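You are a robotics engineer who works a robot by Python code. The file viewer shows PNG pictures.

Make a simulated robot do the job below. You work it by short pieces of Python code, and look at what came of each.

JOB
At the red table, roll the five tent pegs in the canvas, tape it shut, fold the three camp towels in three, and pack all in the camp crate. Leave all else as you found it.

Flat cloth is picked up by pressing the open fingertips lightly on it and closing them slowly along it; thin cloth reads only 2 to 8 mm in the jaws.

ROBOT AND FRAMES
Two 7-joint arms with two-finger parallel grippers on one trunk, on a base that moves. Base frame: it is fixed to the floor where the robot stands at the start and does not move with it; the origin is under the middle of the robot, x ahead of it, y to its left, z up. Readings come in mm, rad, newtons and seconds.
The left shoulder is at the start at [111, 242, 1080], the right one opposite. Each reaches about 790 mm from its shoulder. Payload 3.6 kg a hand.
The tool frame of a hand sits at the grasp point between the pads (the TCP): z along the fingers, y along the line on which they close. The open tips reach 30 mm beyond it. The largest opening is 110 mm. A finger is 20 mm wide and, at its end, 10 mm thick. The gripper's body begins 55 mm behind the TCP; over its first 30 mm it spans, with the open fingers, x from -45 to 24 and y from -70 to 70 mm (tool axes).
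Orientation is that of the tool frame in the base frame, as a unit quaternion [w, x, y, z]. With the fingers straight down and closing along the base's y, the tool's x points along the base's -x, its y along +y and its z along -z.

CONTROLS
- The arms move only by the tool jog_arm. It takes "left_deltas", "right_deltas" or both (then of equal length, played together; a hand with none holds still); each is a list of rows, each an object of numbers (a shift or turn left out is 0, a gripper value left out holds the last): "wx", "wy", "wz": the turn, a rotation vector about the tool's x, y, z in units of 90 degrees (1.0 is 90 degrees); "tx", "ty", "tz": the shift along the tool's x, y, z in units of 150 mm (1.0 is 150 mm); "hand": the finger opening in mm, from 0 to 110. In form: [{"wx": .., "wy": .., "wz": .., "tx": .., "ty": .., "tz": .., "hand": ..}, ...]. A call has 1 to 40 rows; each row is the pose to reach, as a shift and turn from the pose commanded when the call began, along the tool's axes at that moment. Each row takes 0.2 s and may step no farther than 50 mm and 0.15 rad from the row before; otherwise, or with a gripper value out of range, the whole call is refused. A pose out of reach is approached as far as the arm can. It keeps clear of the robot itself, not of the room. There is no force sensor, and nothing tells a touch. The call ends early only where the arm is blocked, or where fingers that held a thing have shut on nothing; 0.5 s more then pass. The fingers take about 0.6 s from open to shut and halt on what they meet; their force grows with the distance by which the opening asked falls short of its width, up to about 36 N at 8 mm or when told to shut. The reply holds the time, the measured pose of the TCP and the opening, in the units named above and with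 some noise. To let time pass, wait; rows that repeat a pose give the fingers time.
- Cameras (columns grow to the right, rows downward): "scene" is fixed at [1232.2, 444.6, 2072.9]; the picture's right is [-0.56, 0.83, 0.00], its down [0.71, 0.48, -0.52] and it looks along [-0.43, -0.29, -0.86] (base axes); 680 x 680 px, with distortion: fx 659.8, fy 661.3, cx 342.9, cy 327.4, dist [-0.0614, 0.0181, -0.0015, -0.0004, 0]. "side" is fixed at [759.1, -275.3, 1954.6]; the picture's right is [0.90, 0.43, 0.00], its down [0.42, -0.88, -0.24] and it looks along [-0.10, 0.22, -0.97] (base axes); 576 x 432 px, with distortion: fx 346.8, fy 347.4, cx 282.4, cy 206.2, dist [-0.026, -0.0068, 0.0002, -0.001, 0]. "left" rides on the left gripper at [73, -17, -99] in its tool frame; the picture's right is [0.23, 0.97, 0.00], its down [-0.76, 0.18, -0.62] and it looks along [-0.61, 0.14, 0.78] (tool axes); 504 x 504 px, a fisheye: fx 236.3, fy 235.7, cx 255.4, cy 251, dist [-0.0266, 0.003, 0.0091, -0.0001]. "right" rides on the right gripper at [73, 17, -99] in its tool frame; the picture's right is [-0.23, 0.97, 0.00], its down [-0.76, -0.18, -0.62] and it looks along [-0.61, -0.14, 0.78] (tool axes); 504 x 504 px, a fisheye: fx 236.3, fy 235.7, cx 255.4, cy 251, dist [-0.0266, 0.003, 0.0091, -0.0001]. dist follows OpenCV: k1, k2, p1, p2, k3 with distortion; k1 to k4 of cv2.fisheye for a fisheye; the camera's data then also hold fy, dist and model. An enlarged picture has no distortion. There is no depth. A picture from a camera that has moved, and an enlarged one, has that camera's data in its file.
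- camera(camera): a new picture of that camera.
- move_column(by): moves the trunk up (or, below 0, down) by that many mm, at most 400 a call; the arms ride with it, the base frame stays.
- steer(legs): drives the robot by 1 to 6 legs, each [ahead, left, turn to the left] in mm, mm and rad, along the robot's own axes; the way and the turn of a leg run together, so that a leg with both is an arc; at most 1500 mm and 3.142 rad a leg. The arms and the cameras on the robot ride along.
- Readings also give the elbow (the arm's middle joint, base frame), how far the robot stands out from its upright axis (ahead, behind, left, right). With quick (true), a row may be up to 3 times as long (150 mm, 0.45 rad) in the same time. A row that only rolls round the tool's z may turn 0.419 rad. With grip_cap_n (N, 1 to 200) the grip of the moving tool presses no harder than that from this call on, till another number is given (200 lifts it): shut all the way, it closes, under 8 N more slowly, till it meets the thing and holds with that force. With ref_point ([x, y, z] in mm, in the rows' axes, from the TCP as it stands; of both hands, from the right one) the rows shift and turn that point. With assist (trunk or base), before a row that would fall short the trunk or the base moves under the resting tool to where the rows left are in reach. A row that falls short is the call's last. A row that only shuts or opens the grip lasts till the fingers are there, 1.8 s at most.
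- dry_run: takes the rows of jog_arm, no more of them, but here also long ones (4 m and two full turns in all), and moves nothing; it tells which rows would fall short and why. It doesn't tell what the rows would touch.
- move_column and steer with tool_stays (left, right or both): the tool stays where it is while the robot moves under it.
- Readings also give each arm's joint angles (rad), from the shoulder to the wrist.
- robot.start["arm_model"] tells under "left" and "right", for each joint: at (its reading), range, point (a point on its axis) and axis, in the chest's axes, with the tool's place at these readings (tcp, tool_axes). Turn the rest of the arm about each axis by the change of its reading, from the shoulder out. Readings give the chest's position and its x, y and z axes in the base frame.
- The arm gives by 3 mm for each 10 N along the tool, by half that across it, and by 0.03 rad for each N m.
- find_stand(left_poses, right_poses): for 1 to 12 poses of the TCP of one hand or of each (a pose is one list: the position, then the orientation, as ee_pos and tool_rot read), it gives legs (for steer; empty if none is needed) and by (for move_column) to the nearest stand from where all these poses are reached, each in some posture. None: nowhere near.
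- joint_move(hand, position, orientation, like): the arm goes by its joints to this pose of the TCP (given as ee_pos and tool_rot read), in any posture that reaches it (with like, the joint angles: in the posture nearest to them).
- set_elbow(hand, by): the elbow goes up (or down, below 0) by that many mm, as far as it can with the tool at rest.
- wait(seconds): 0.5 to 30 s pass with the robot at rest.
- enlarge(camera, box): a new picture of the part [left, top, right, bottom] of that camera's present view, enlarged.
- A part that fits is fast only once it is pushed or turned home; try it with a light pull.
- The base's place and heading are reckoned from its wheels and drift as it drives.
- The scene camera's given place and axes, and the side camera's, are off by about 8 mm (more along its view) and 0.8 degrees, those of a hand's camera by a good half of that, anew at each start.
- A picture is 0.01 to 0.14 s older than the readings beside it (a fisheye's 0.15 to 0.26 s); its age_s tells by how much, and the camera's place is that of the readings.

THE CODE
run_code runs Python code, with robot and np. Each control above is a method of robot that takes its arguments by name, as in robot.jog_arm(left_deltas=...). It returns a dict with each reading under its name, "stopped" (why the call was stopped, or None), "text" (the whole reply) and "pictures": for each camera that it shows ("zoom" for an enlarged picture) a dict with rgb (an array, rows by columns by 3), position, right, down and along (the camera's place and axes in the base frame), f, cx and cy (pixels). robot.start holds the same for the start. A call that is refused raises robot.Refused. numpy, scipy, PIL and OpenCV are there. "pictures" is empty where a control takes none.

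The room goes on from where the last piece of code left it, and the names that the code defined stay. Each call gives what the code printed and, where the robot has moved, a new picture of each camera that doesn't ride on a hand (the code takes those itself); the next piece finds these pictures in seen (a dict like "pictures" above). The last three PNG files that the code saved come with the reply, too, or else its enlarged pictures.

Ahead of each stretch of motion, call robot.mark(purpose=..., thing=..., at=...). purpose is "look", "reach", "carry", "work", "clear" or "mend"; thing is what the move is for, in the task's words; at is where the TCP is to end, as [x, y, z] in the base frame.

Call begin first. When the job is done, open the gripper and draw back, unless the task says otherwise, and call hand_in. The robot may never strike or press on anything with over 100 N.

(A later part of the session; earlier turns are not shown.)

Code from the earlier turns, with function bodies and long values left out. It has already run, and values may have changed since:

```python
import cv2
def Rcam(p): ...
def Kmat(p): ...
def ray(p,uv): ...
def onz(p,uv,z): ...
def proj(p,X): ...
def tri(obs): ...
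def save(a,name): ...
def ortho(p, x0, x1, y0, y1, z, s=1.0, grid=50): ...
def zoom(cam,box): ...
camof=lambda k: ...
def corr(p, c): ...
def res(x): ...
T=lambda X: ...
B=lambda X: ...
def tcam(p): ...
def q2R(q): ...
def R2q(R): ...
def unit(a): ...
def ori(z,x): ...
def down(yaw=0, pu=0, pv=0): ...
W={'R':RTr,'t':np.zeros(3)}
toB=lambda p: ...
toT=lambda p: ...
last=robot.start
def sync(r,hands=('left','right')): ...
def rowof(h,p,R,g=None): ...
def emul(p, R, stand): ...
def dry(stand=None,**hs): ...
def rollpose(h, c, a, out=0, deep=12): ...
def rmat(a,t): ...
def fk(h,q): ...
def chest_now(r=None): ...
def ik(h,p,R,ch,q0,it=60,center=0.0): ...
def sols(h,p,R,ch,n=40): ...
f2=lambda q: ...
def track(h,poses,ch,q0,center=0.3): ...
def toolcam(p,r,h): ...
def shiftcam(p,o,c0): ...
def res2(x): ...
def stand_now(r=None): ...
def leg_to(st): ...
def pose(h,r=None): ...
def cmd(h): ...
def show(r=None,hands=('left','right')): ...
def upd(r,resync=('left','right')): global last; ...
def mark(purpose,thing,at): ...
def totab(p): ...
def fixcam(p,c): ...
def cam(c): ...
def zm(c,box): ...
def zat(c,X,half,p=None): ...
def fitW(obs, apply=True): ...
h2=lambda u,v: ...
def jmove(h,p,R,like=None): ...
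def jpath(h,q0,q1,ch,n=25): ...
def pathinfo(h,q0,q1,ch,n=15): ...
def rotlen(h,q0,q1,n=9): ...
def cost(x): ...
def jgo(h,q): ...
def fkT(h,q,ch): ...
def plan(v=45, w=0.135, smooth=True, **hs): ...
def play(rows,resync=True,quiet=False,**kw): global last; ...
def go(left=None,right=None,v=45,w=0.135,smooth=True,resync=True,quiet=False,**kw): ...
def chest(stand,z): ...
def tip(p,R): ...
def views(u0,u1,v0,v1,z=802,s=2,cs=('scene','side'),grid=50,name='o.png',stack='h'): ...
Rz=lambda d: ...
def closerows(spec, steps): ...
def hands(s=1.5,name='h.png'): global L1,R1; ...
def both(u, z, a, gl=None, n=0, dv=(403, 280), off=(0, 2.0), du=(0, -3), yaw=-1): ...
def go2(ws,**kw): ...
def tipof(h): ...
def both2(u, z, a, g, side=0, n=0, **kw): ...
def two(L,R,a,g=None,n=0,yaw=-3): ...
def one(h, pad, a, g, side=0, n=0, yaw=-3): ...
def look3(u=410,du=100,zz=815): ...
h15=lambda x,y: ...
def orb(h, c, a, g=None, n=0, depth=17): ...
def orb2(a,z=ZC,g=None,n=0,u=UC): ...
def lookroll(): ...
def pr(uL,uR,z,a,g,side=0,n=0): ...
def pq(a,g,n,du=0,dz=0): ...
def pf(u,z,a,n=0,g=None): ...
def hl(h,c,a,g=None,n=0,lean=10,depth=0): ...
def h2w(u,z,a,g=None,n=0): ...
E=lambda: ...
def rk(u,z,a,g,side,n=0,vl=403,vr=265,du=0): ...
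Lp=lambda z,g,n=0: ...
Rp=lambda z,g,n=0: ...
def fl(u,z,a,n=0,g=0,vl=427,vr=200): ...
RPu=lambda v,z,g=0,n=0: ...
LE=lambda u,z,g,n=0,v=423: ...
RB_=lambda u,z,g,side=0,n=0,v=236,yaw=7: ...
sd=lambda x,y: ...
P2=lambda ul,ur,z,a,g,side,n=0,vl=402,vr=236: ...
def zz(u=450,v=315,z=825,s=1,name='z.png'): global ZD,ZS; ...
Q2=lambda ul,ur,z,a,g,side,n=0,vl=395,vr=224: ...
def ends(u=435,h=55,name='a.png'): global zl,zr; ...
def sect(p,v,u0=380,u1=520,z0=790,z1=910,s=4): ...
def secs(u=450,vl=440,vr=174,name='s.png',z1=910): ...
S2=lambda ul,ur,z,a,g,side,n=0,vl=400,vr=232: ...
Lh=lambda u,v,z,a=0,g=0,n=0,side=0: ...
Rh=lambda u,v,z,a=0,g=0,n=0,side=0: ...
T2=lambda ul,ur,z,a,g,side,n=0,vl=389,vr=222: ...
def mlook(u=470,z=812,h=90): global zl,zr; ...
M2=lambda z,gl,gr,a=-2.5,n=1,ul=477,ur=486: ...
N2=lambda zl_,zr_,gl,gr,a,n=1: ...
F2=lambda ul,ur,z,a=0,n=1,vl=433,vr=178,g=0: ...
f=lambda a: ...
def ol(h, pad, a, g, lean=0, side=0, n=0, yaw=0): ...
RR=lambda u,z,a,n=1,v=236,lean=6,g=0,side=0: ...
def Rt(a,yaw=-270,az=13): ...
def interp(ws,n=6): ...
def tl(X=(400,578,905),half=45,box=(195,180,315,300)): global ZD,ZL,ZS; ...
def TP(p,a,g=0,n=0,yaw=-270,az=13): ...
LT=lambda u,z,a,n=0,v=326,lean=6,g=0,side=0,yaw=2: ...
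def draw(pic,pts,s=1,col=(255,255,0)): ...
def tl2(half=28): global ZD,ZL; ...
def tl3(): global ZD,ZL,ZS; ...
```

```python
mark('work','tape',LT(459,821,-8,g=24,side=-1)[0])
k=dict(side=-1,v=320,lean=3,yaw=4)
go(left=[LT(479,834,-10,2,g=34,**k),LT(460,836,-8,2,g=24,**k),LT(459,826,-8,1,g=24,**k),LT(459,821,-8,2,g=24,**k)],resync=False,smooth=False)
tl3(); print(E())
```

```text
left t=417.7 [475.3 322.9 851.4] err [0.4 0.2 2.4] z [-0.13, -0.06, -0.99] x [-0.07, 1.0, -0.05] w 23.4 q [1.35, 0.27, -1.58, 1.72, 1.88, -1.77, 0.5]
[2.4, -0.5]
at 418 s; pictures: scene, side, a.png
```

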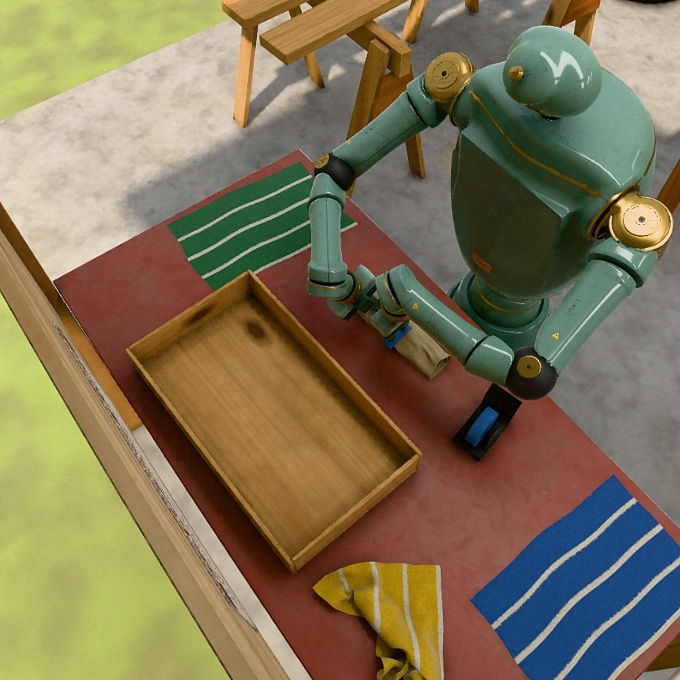

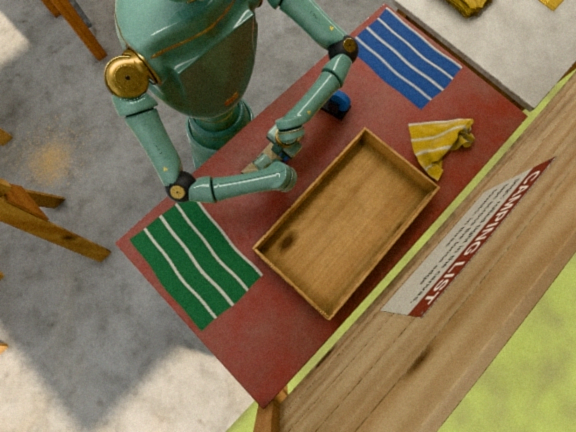

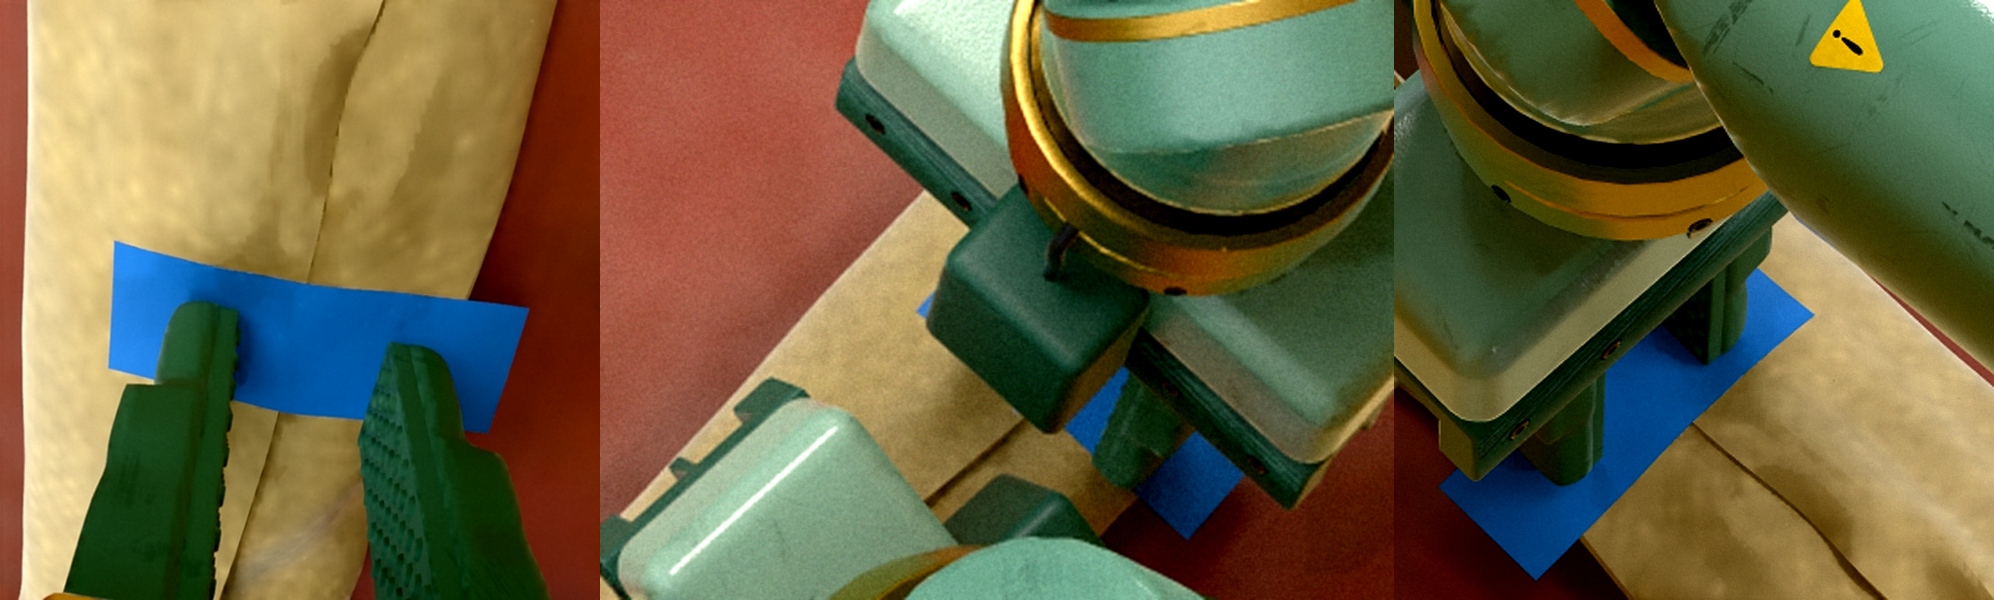

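```python
mark('clear','canvas',RR(490,890,-15,g=20)[0])
go(right=[RR(464,831,-33,2,g=12),RR(482,858,-30,2,g=16),RR(485,895,-12,2,g=24,v=215)],resync=False)
mark('work','tape',LT(458,842,0,g=92,v=320,lean=0,yaw=5)[0])
go(left=[LT(459,836,-8,1,g=24,**k),LT(460,846,0,3,g=92,v=318,lean=0,yaw=5)],resync=False)
hands(); views(380,520,150,470,z=818,s=3,cs=('scene','left'),grid=20,name='o2.png',stack='v')
```

```text
right t=420.4 [491.  212.3 923.6] err [-0.2  0.5 -0.6] z [-0.21, 0.11, -0.97] x [-0.03, -0.99, -0.1] w 24.4 q [1.12, 0.5, -1.05, 1.88, 2.25, -2.38, 0.57]
left t=421.8 [459.8 318.3 876. ] err [-0.2  0.3 -0. ] z [0.01, 0.0, -1.0] x [-0.09, 1.0, 0.0] w 92.4 q [1.45, 0.24, -1.66, 1.86, 1.84, -1.82, 0.74]
at 422 s; pictures: scene, side, h.png, o2.png
```

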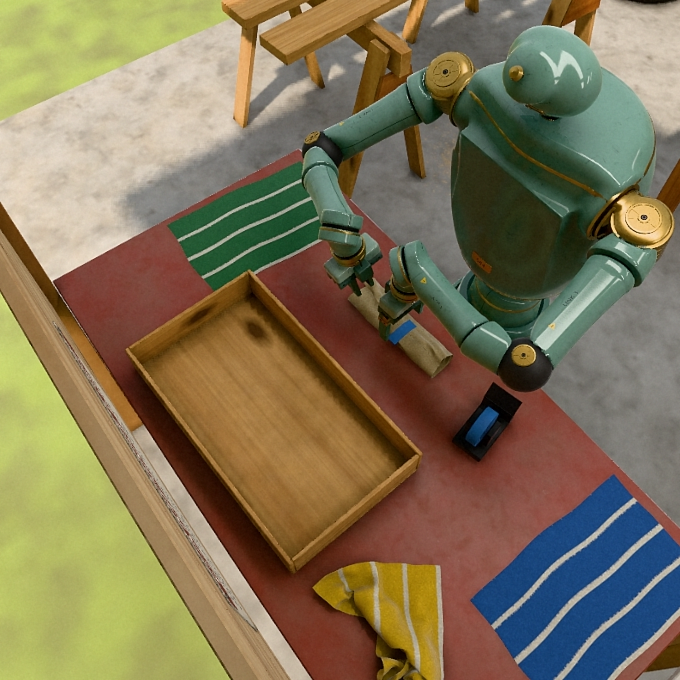

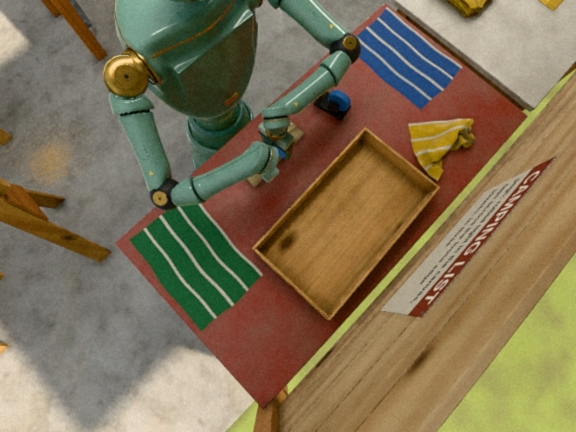

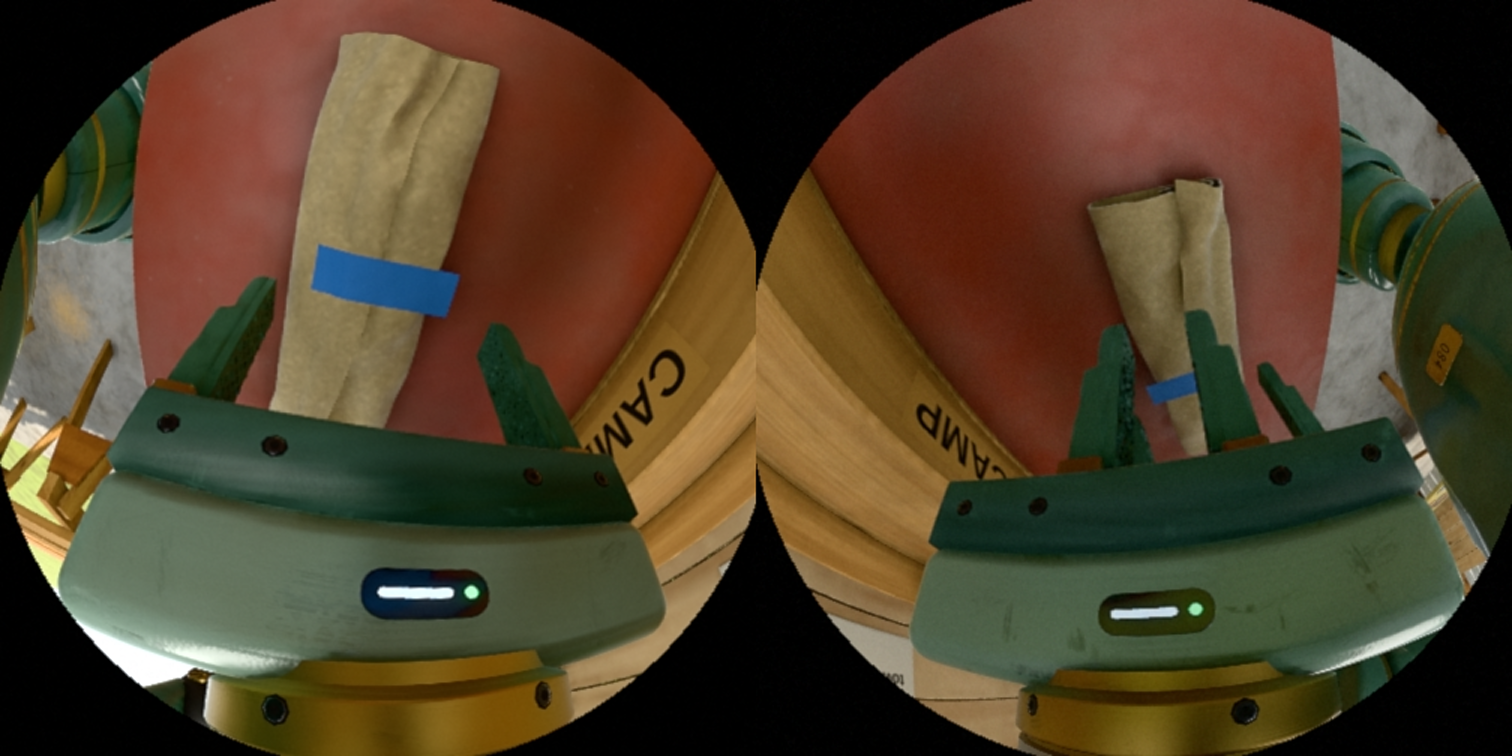

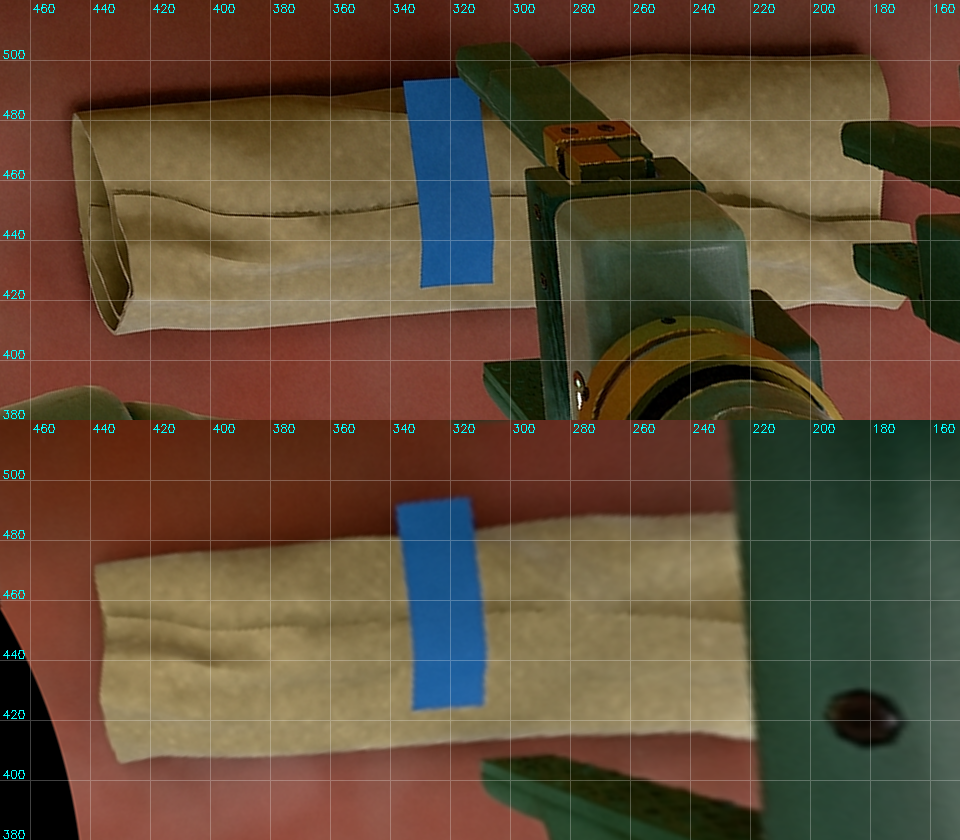

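```python
k2=dict(v=324,lean=0,yaw=5)
mark('work','tape',LT(448,803,0,g=62,**k2)[0])
go(left=[LT(446,836,0,2,g=82,**k2),LT(445.5,816,0,2,g=82,**k2),LT(445.5,803,0,2,g=82,**k2),LT(446.5,803,0,1,g=74,**k2),LT(447.5,803,0,1,g=67,**k2),LT(448,803,0,2,g=61,**k2)],resync=False,smooth=False)
hands(); tl3(); print(E())
```

```text
left t=423.9 [447.9 323.9 833.5] err [-0.1 -0.1  0.5] z [0.0, 0.0, -1.0] x [-0.08, 1.0, 0.0] w 61.1 q [1.35, 0.25, -1.7, 1.85, 1.71, -1.77, 0.71]
[0.5, -1.1]
at 424 s; pictures: scene, side, h.png, a.png
```

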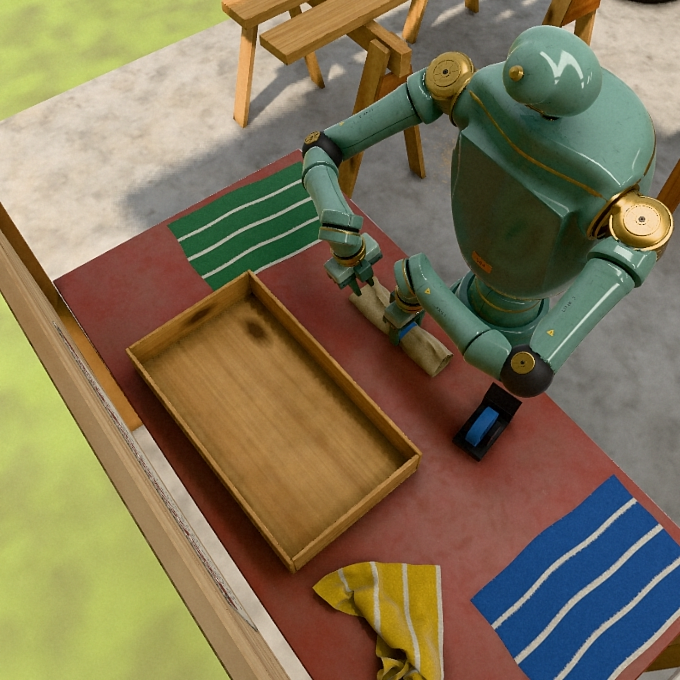

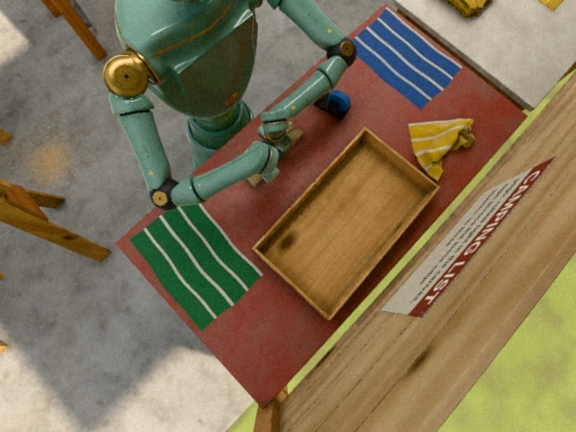

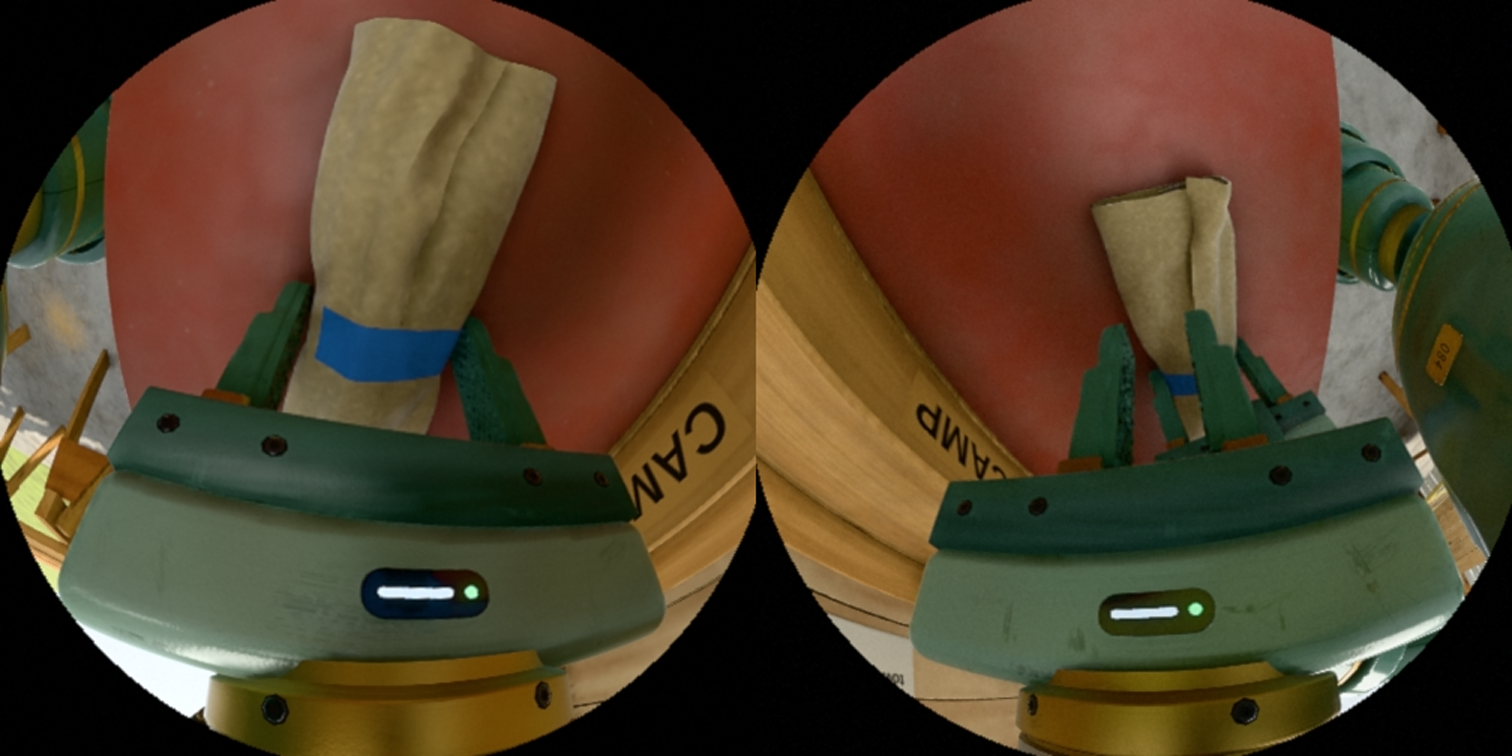

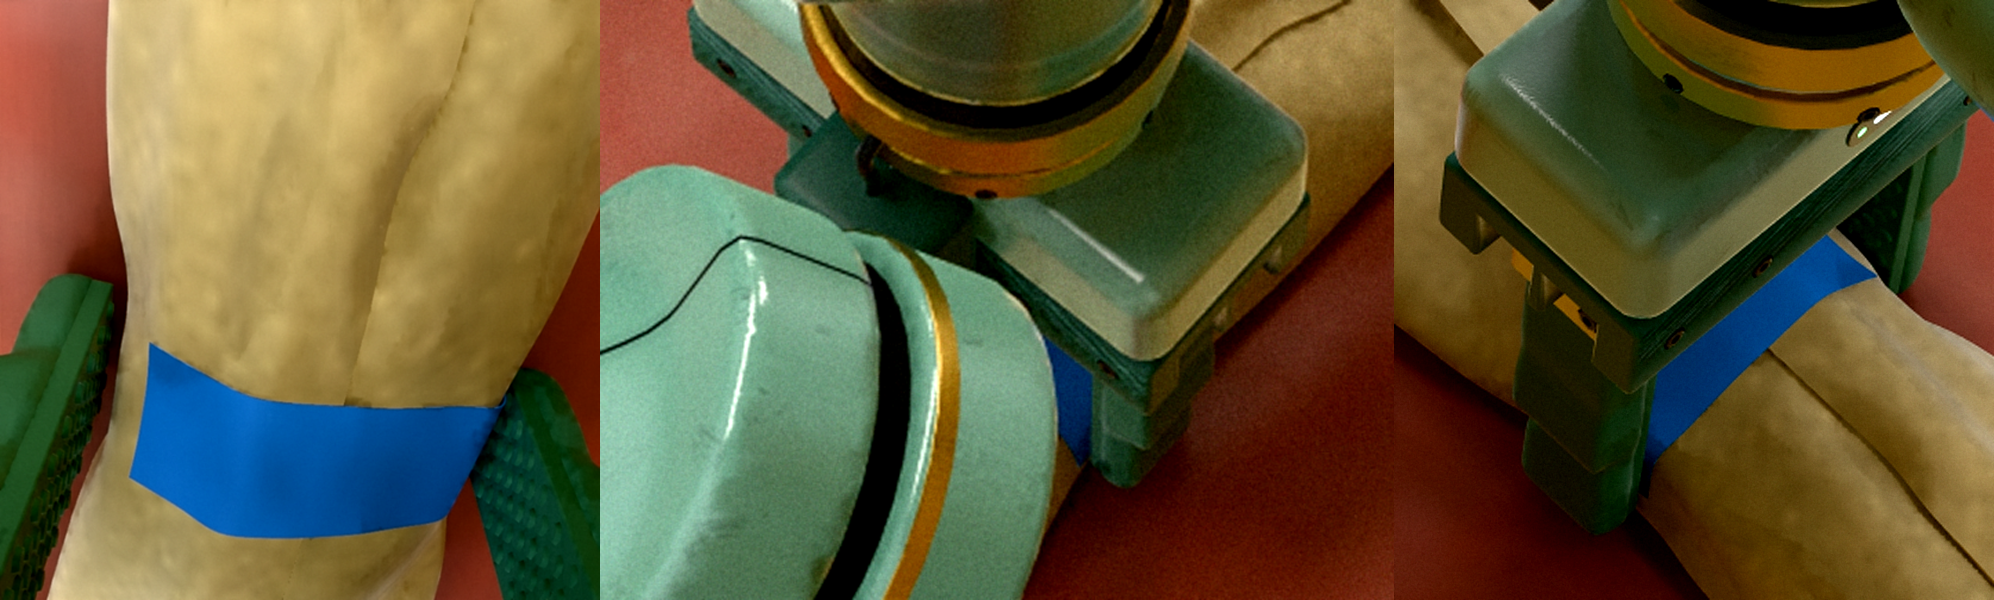

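```python
go(left=[LT(448,803,0,2,g=54,**k2)],resync=False,smooth=False)
mark('clear','tape',LT(448,860,0,g=84,**k2)[0])
go(left=[LT(448,803,0,2,g=84,**k2),LT(448,845,0,2,g=84,**k2),LT(450,900,0,2,g=70,**k2)],resync=False)
hands(); tl3(); views(380,520,150,470,z=818,s=3,cs=('scene','left'),grid=20,name='o2.png',stack='v')
```

```text
left t=424.8 [448.  324.3 834.2] err [-0.   0.3  1.2] z [-0.0, 0.0, -1.0] x [-0.08, 1.0, 0.0] w 57.1 q [1.34, 0.25, -1.68, 1.85, 1.71, -1.78, 0.72]
left t=427.1 [450.  324.3 930.5] err [-0.   0.3  0.5] z [0.0, -0.0, -1.0] x [-0.09, 1.0, -0.0] w 70.0 q [1.58, 0.26, -1.63, 1.96, 2.0, -1.86, 0.82]
at 427 s; pictures: scene, side, h.png, a.png, o2.png
```

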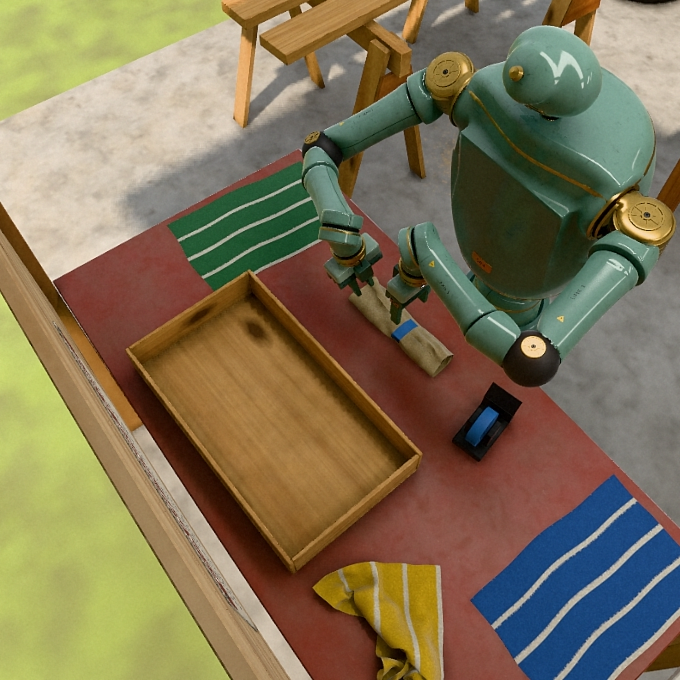

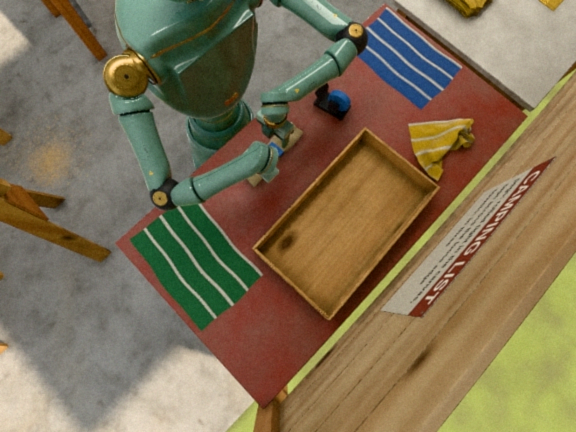

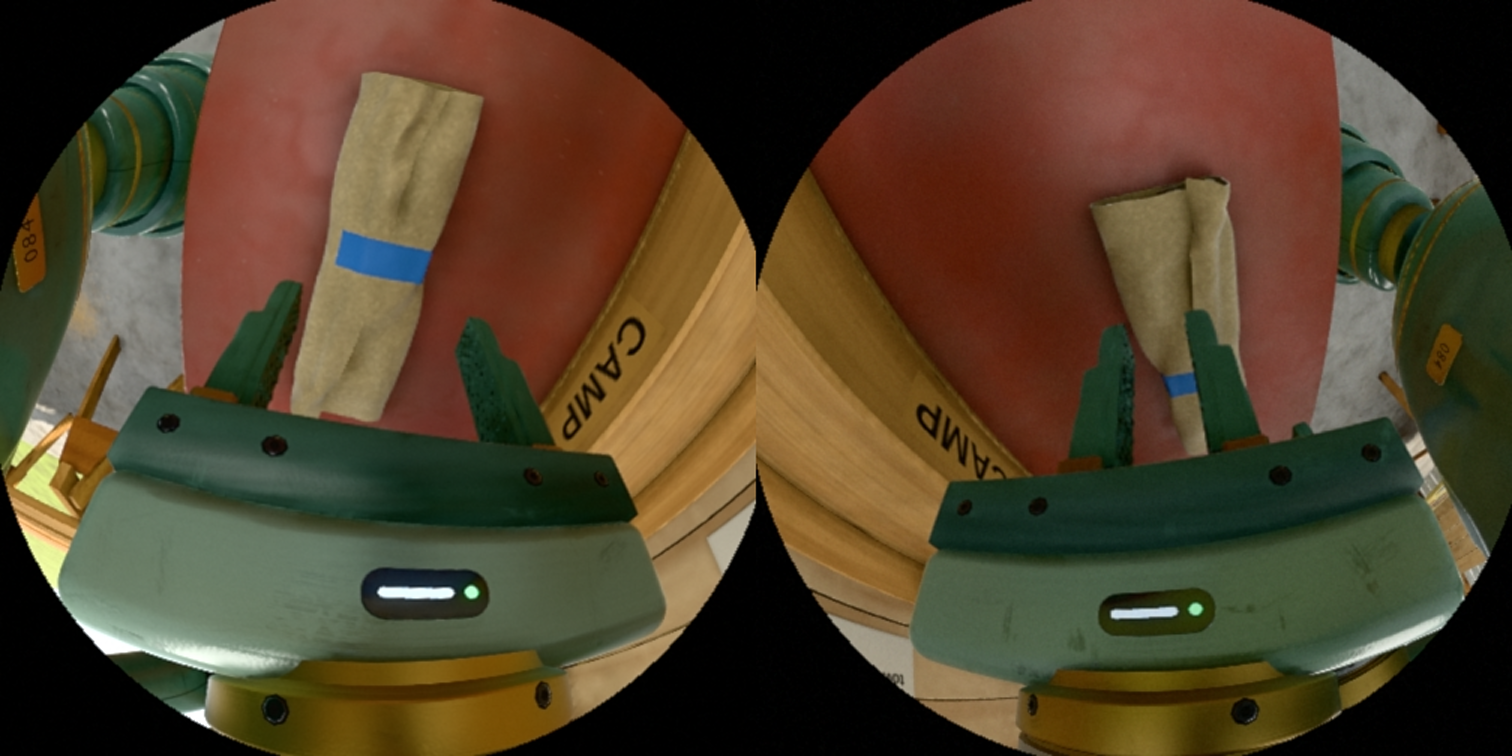

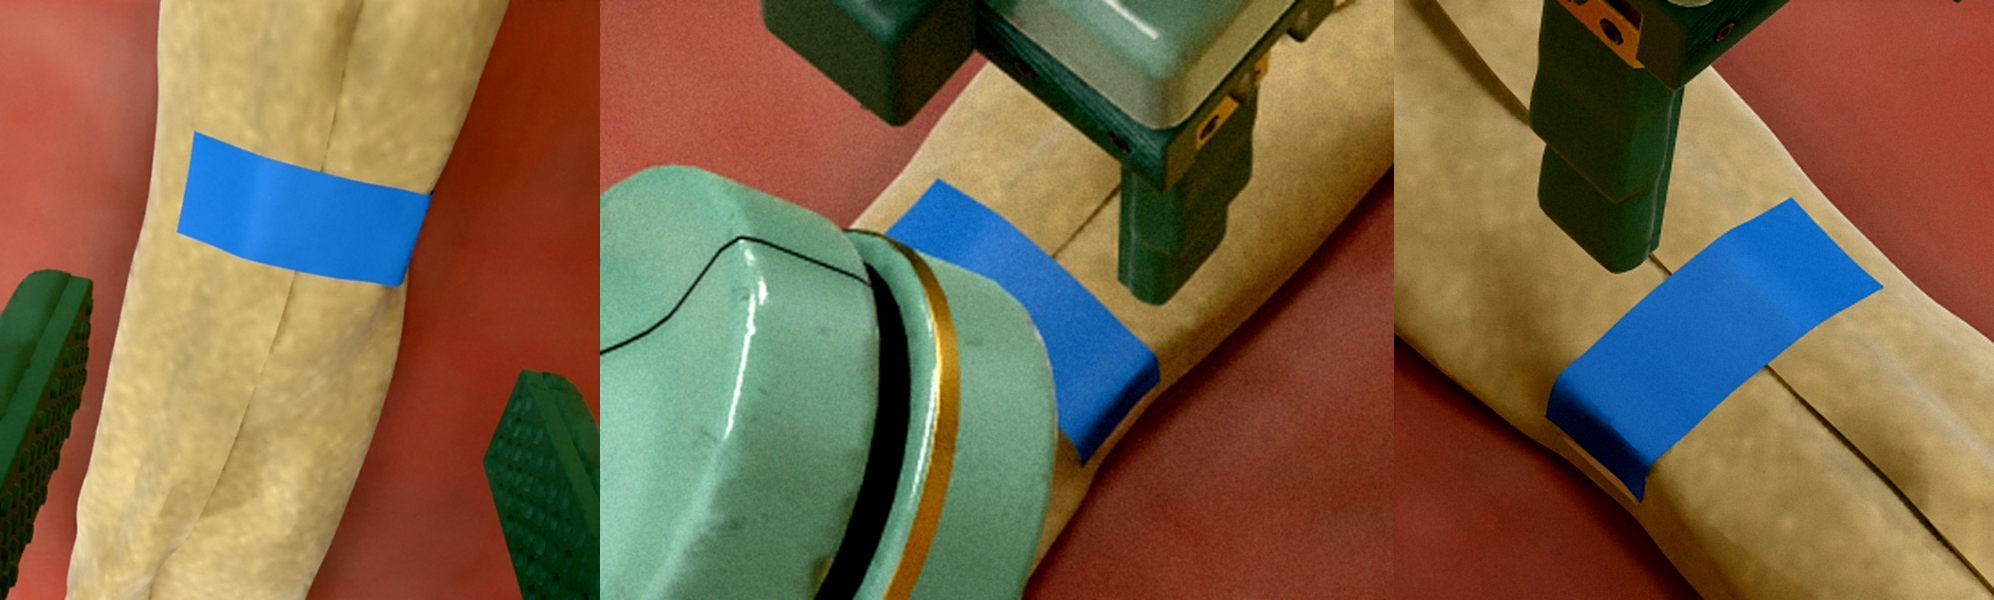

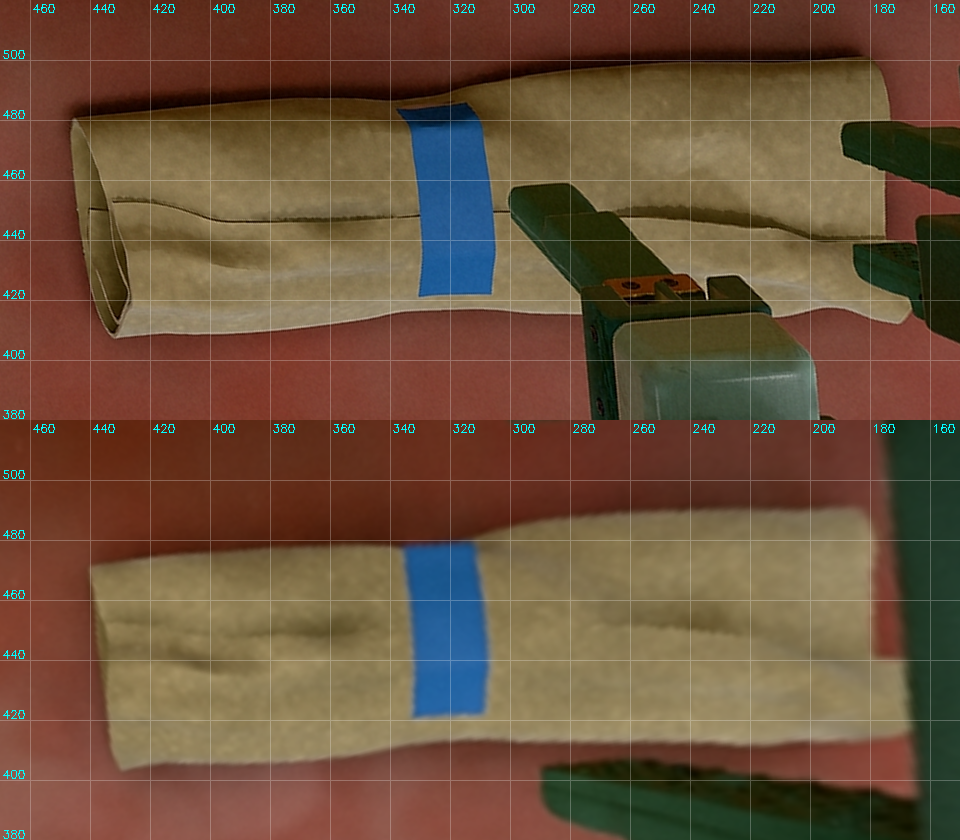

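```python
print(W)
views(290,760,-310,60,z=801,s=2,cs=('scene','side'),grid=50,name='o.png')
a=zm('scene',[230,60,560,390]); b=zm('side',[60,90,300,330])
def circ(p,c,r,z):
    im=p['rgb'].copy(); t=np.linspace(0,6.283,80); q=proj(p,np.c_[c[0]+r*np.cos(t),c[1]+r*np.sin(t),np.full(80,z)])
    for x in q: cv2.circle(im,(int(x[0]),int(x[1])),1,(255,0,255),-1)
    return im
save(np.hstack([circ(a,(78,-70),270,100),cv2.resize(circ(b,(78,-70),270,100),None,fx=680/b['rgb'].shape[0],fy=680/b['rgb'].shape[0])]),'a.png')
```

```text
{'R': Rotation.from_matrix(array([[ 0.9,  0.3,  0. ],
                            [-0.3,  0.9, -0. ],
                            [-0. ,  0. ,  1. ]])), 't': array([-1.4, -1.3,  0. ])}
at 427 s; pictures: o.png, a.png
```

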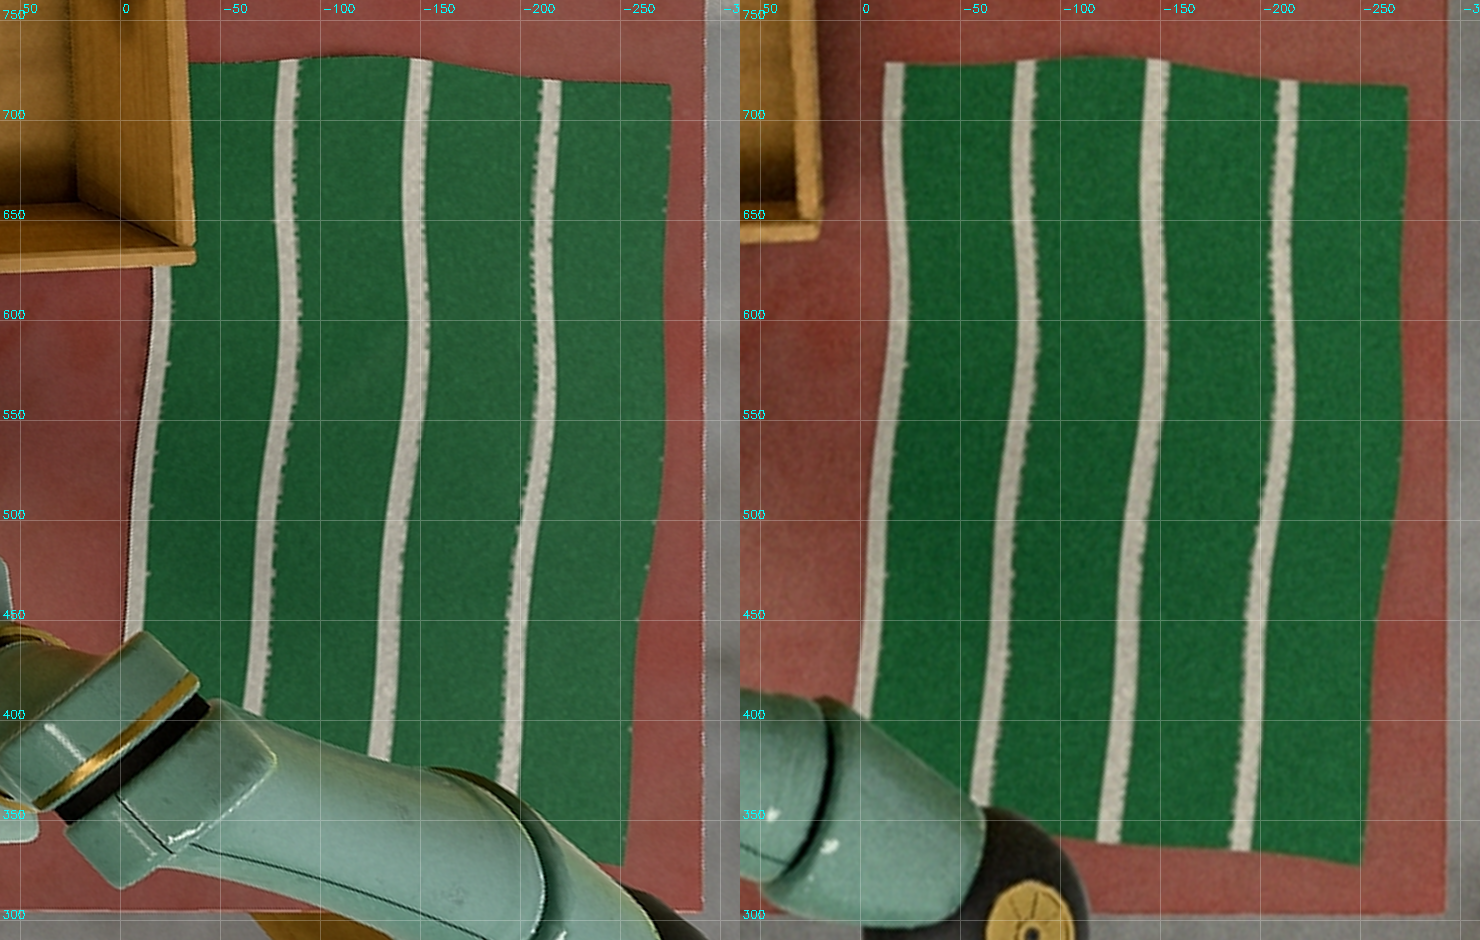

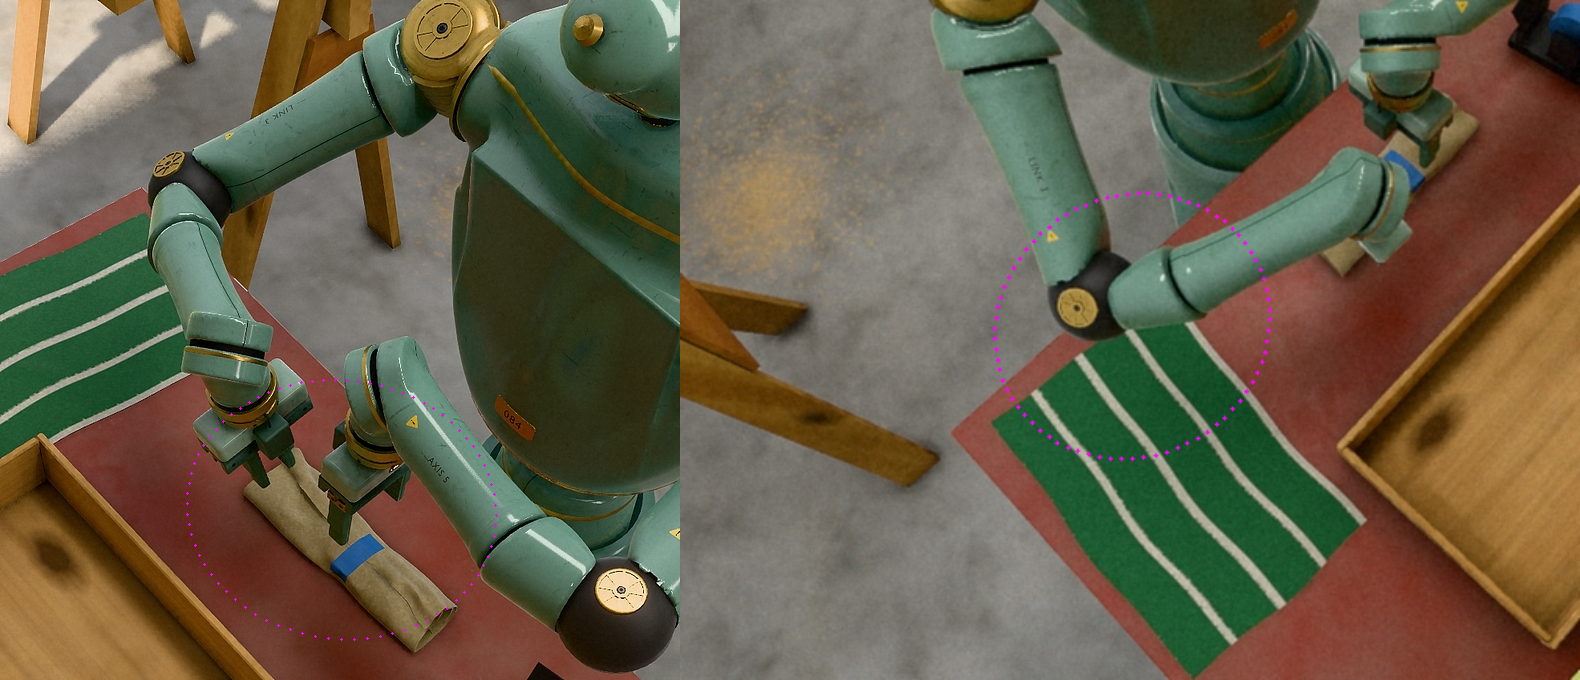

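```python
qL=np.array(last['left_joint angles']); qR=np.array(last['right_joint angles']); print(last['chest position'])
stG=(78,-70,-2.5)
for cz in (1230,1183,1150,1110,1080):
    ch=chest(stG,cz); s='cz %d: '%cz
    for nm,(pl,pr,a) in dict(near=((357,-10),(347,-232),0),land1=((580,-30),(570,-250),-35),far=((712,-32),(701,-255),0),land2=((490,-22),(480,-243),25)).items():
        for h,p_,q0 in (('left',pl,qL),('right',pr,qR)):
            w_=one(h,(*p_,802),a,0,yaw=-2.6); q,e,mg,el=ik(h,w_[0],w_[1],ch,q0,center=0.3)
            s+=' %s-%s j4 %.2f%s'%(nm,h[0],q[3],' X' if e>2e-3 else '')
    print(s)
for u_ in (357,375):
  for a in (0,-10):
    print(u_,a,dry(stand=stG,left=[one('left',(u_,-10,850),a,30,yaw=-2.6),one('left',(u_,-10,801),a,30,yaw=-2.6)],right=[one('right',(u_-10,-232,850),a,30,yaw=-2.6),one('right',(u_-10,-232,801),a,30,yaw=-2.6)])['text'][:400])
```

```text
[230.9, 258.9, 1183.1]
cz 1230:  near-l j4 2.09 near-r j4 2.22 land1-l j4 0.33 X land1-r j4 0.08 X far-l j4 0.33 X far-r j4 0.14 X land2-l j4 1.92 land2-r j4 2.05
cz 1183:  near-l j4 2.25 near-r j4 2.39 land1-l j4 0.33 X land1-r j4 0.47 far-l j4 0.33 X far-r j4 0.61 land2-l j4 2.09 land2-r j4 2.23
cz 1150:  near-l j4 2.35 near-r j4 2.49 land1-l j4 0.51 land1-r j4 0.83 far-l j4 0.61 far-r j4 0.88 land2-l j4 2.19 land2-r j4 2.34
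cz 1110:  near-l j4 2.45 near-r j4 2.51 X land1-l j4 0.86 land1-r j4 1.07 far-l j4 0.89 far-r j4 1.09 land2-l j4 2.31 land2-r j4 2.46
cz 1080:  near-l j4 2.51 near-r j4 2.51 X land1-l j4 1.02 land1-r j4 1.20 far-l j4 1.03 far-r j4 1.21 land2-l j4 2.38 land2-r j4 2.51 X
357 0 every row is in reach
357 -10 every row is in reach
375 0 every row is in reach
375 -10 every row is in reach
at 427 s; pictures: scene, side
```

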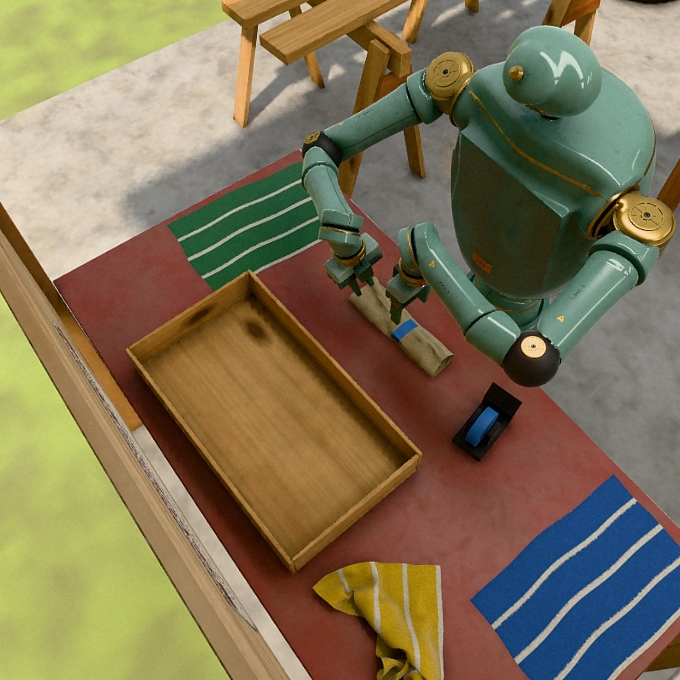

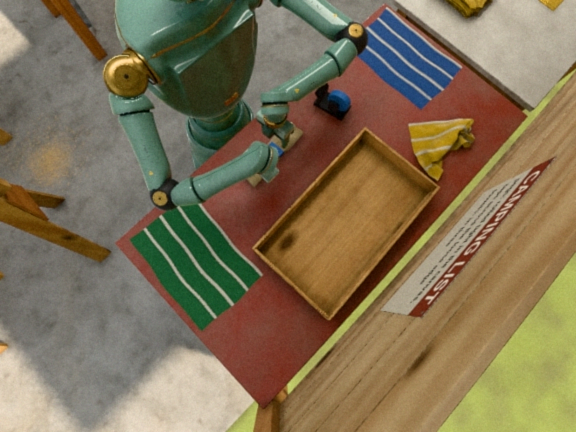

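```python
stG=(75,-64,-2.5)
mark('reach','green towel',(357,-120,860))
lg=leg_to(stG); print(lg)
r=robot.steer(legs=[lg]); upd(r); print(r['stopped'],stand_now()); show()
hands(); ZS=zat('scene',(460,-110,880),70); save(ZS['rgb'],'a.png')
```

```text
[7.576399919333812, -384.96902039325005, -0.03496610695642327]
None [ 79.3 -55.3  -2.9]
left t=430.1 [447.9 -68.5 929.9] err [0. 0. 0.] z [0.0, 0.0, -1.0] x [-0.05, 1.0, 0.0] w 70.0 q [1.58, 0.26, -1.63, 1.96, 2.0, -1.86, 0.83]
right t=430.1 [ 485.5 -182.1  923.1] err [0. 0. 0.] z [-0.21, 0.11, -0.97] x [-0.06, -0.99, -0.1] w 24.4 q [1.12, 0.5, -1.05, 1.88, 2.26, -2.38, 0.57]
at 430 s; pictures: scene, side, h.png, a.png
```

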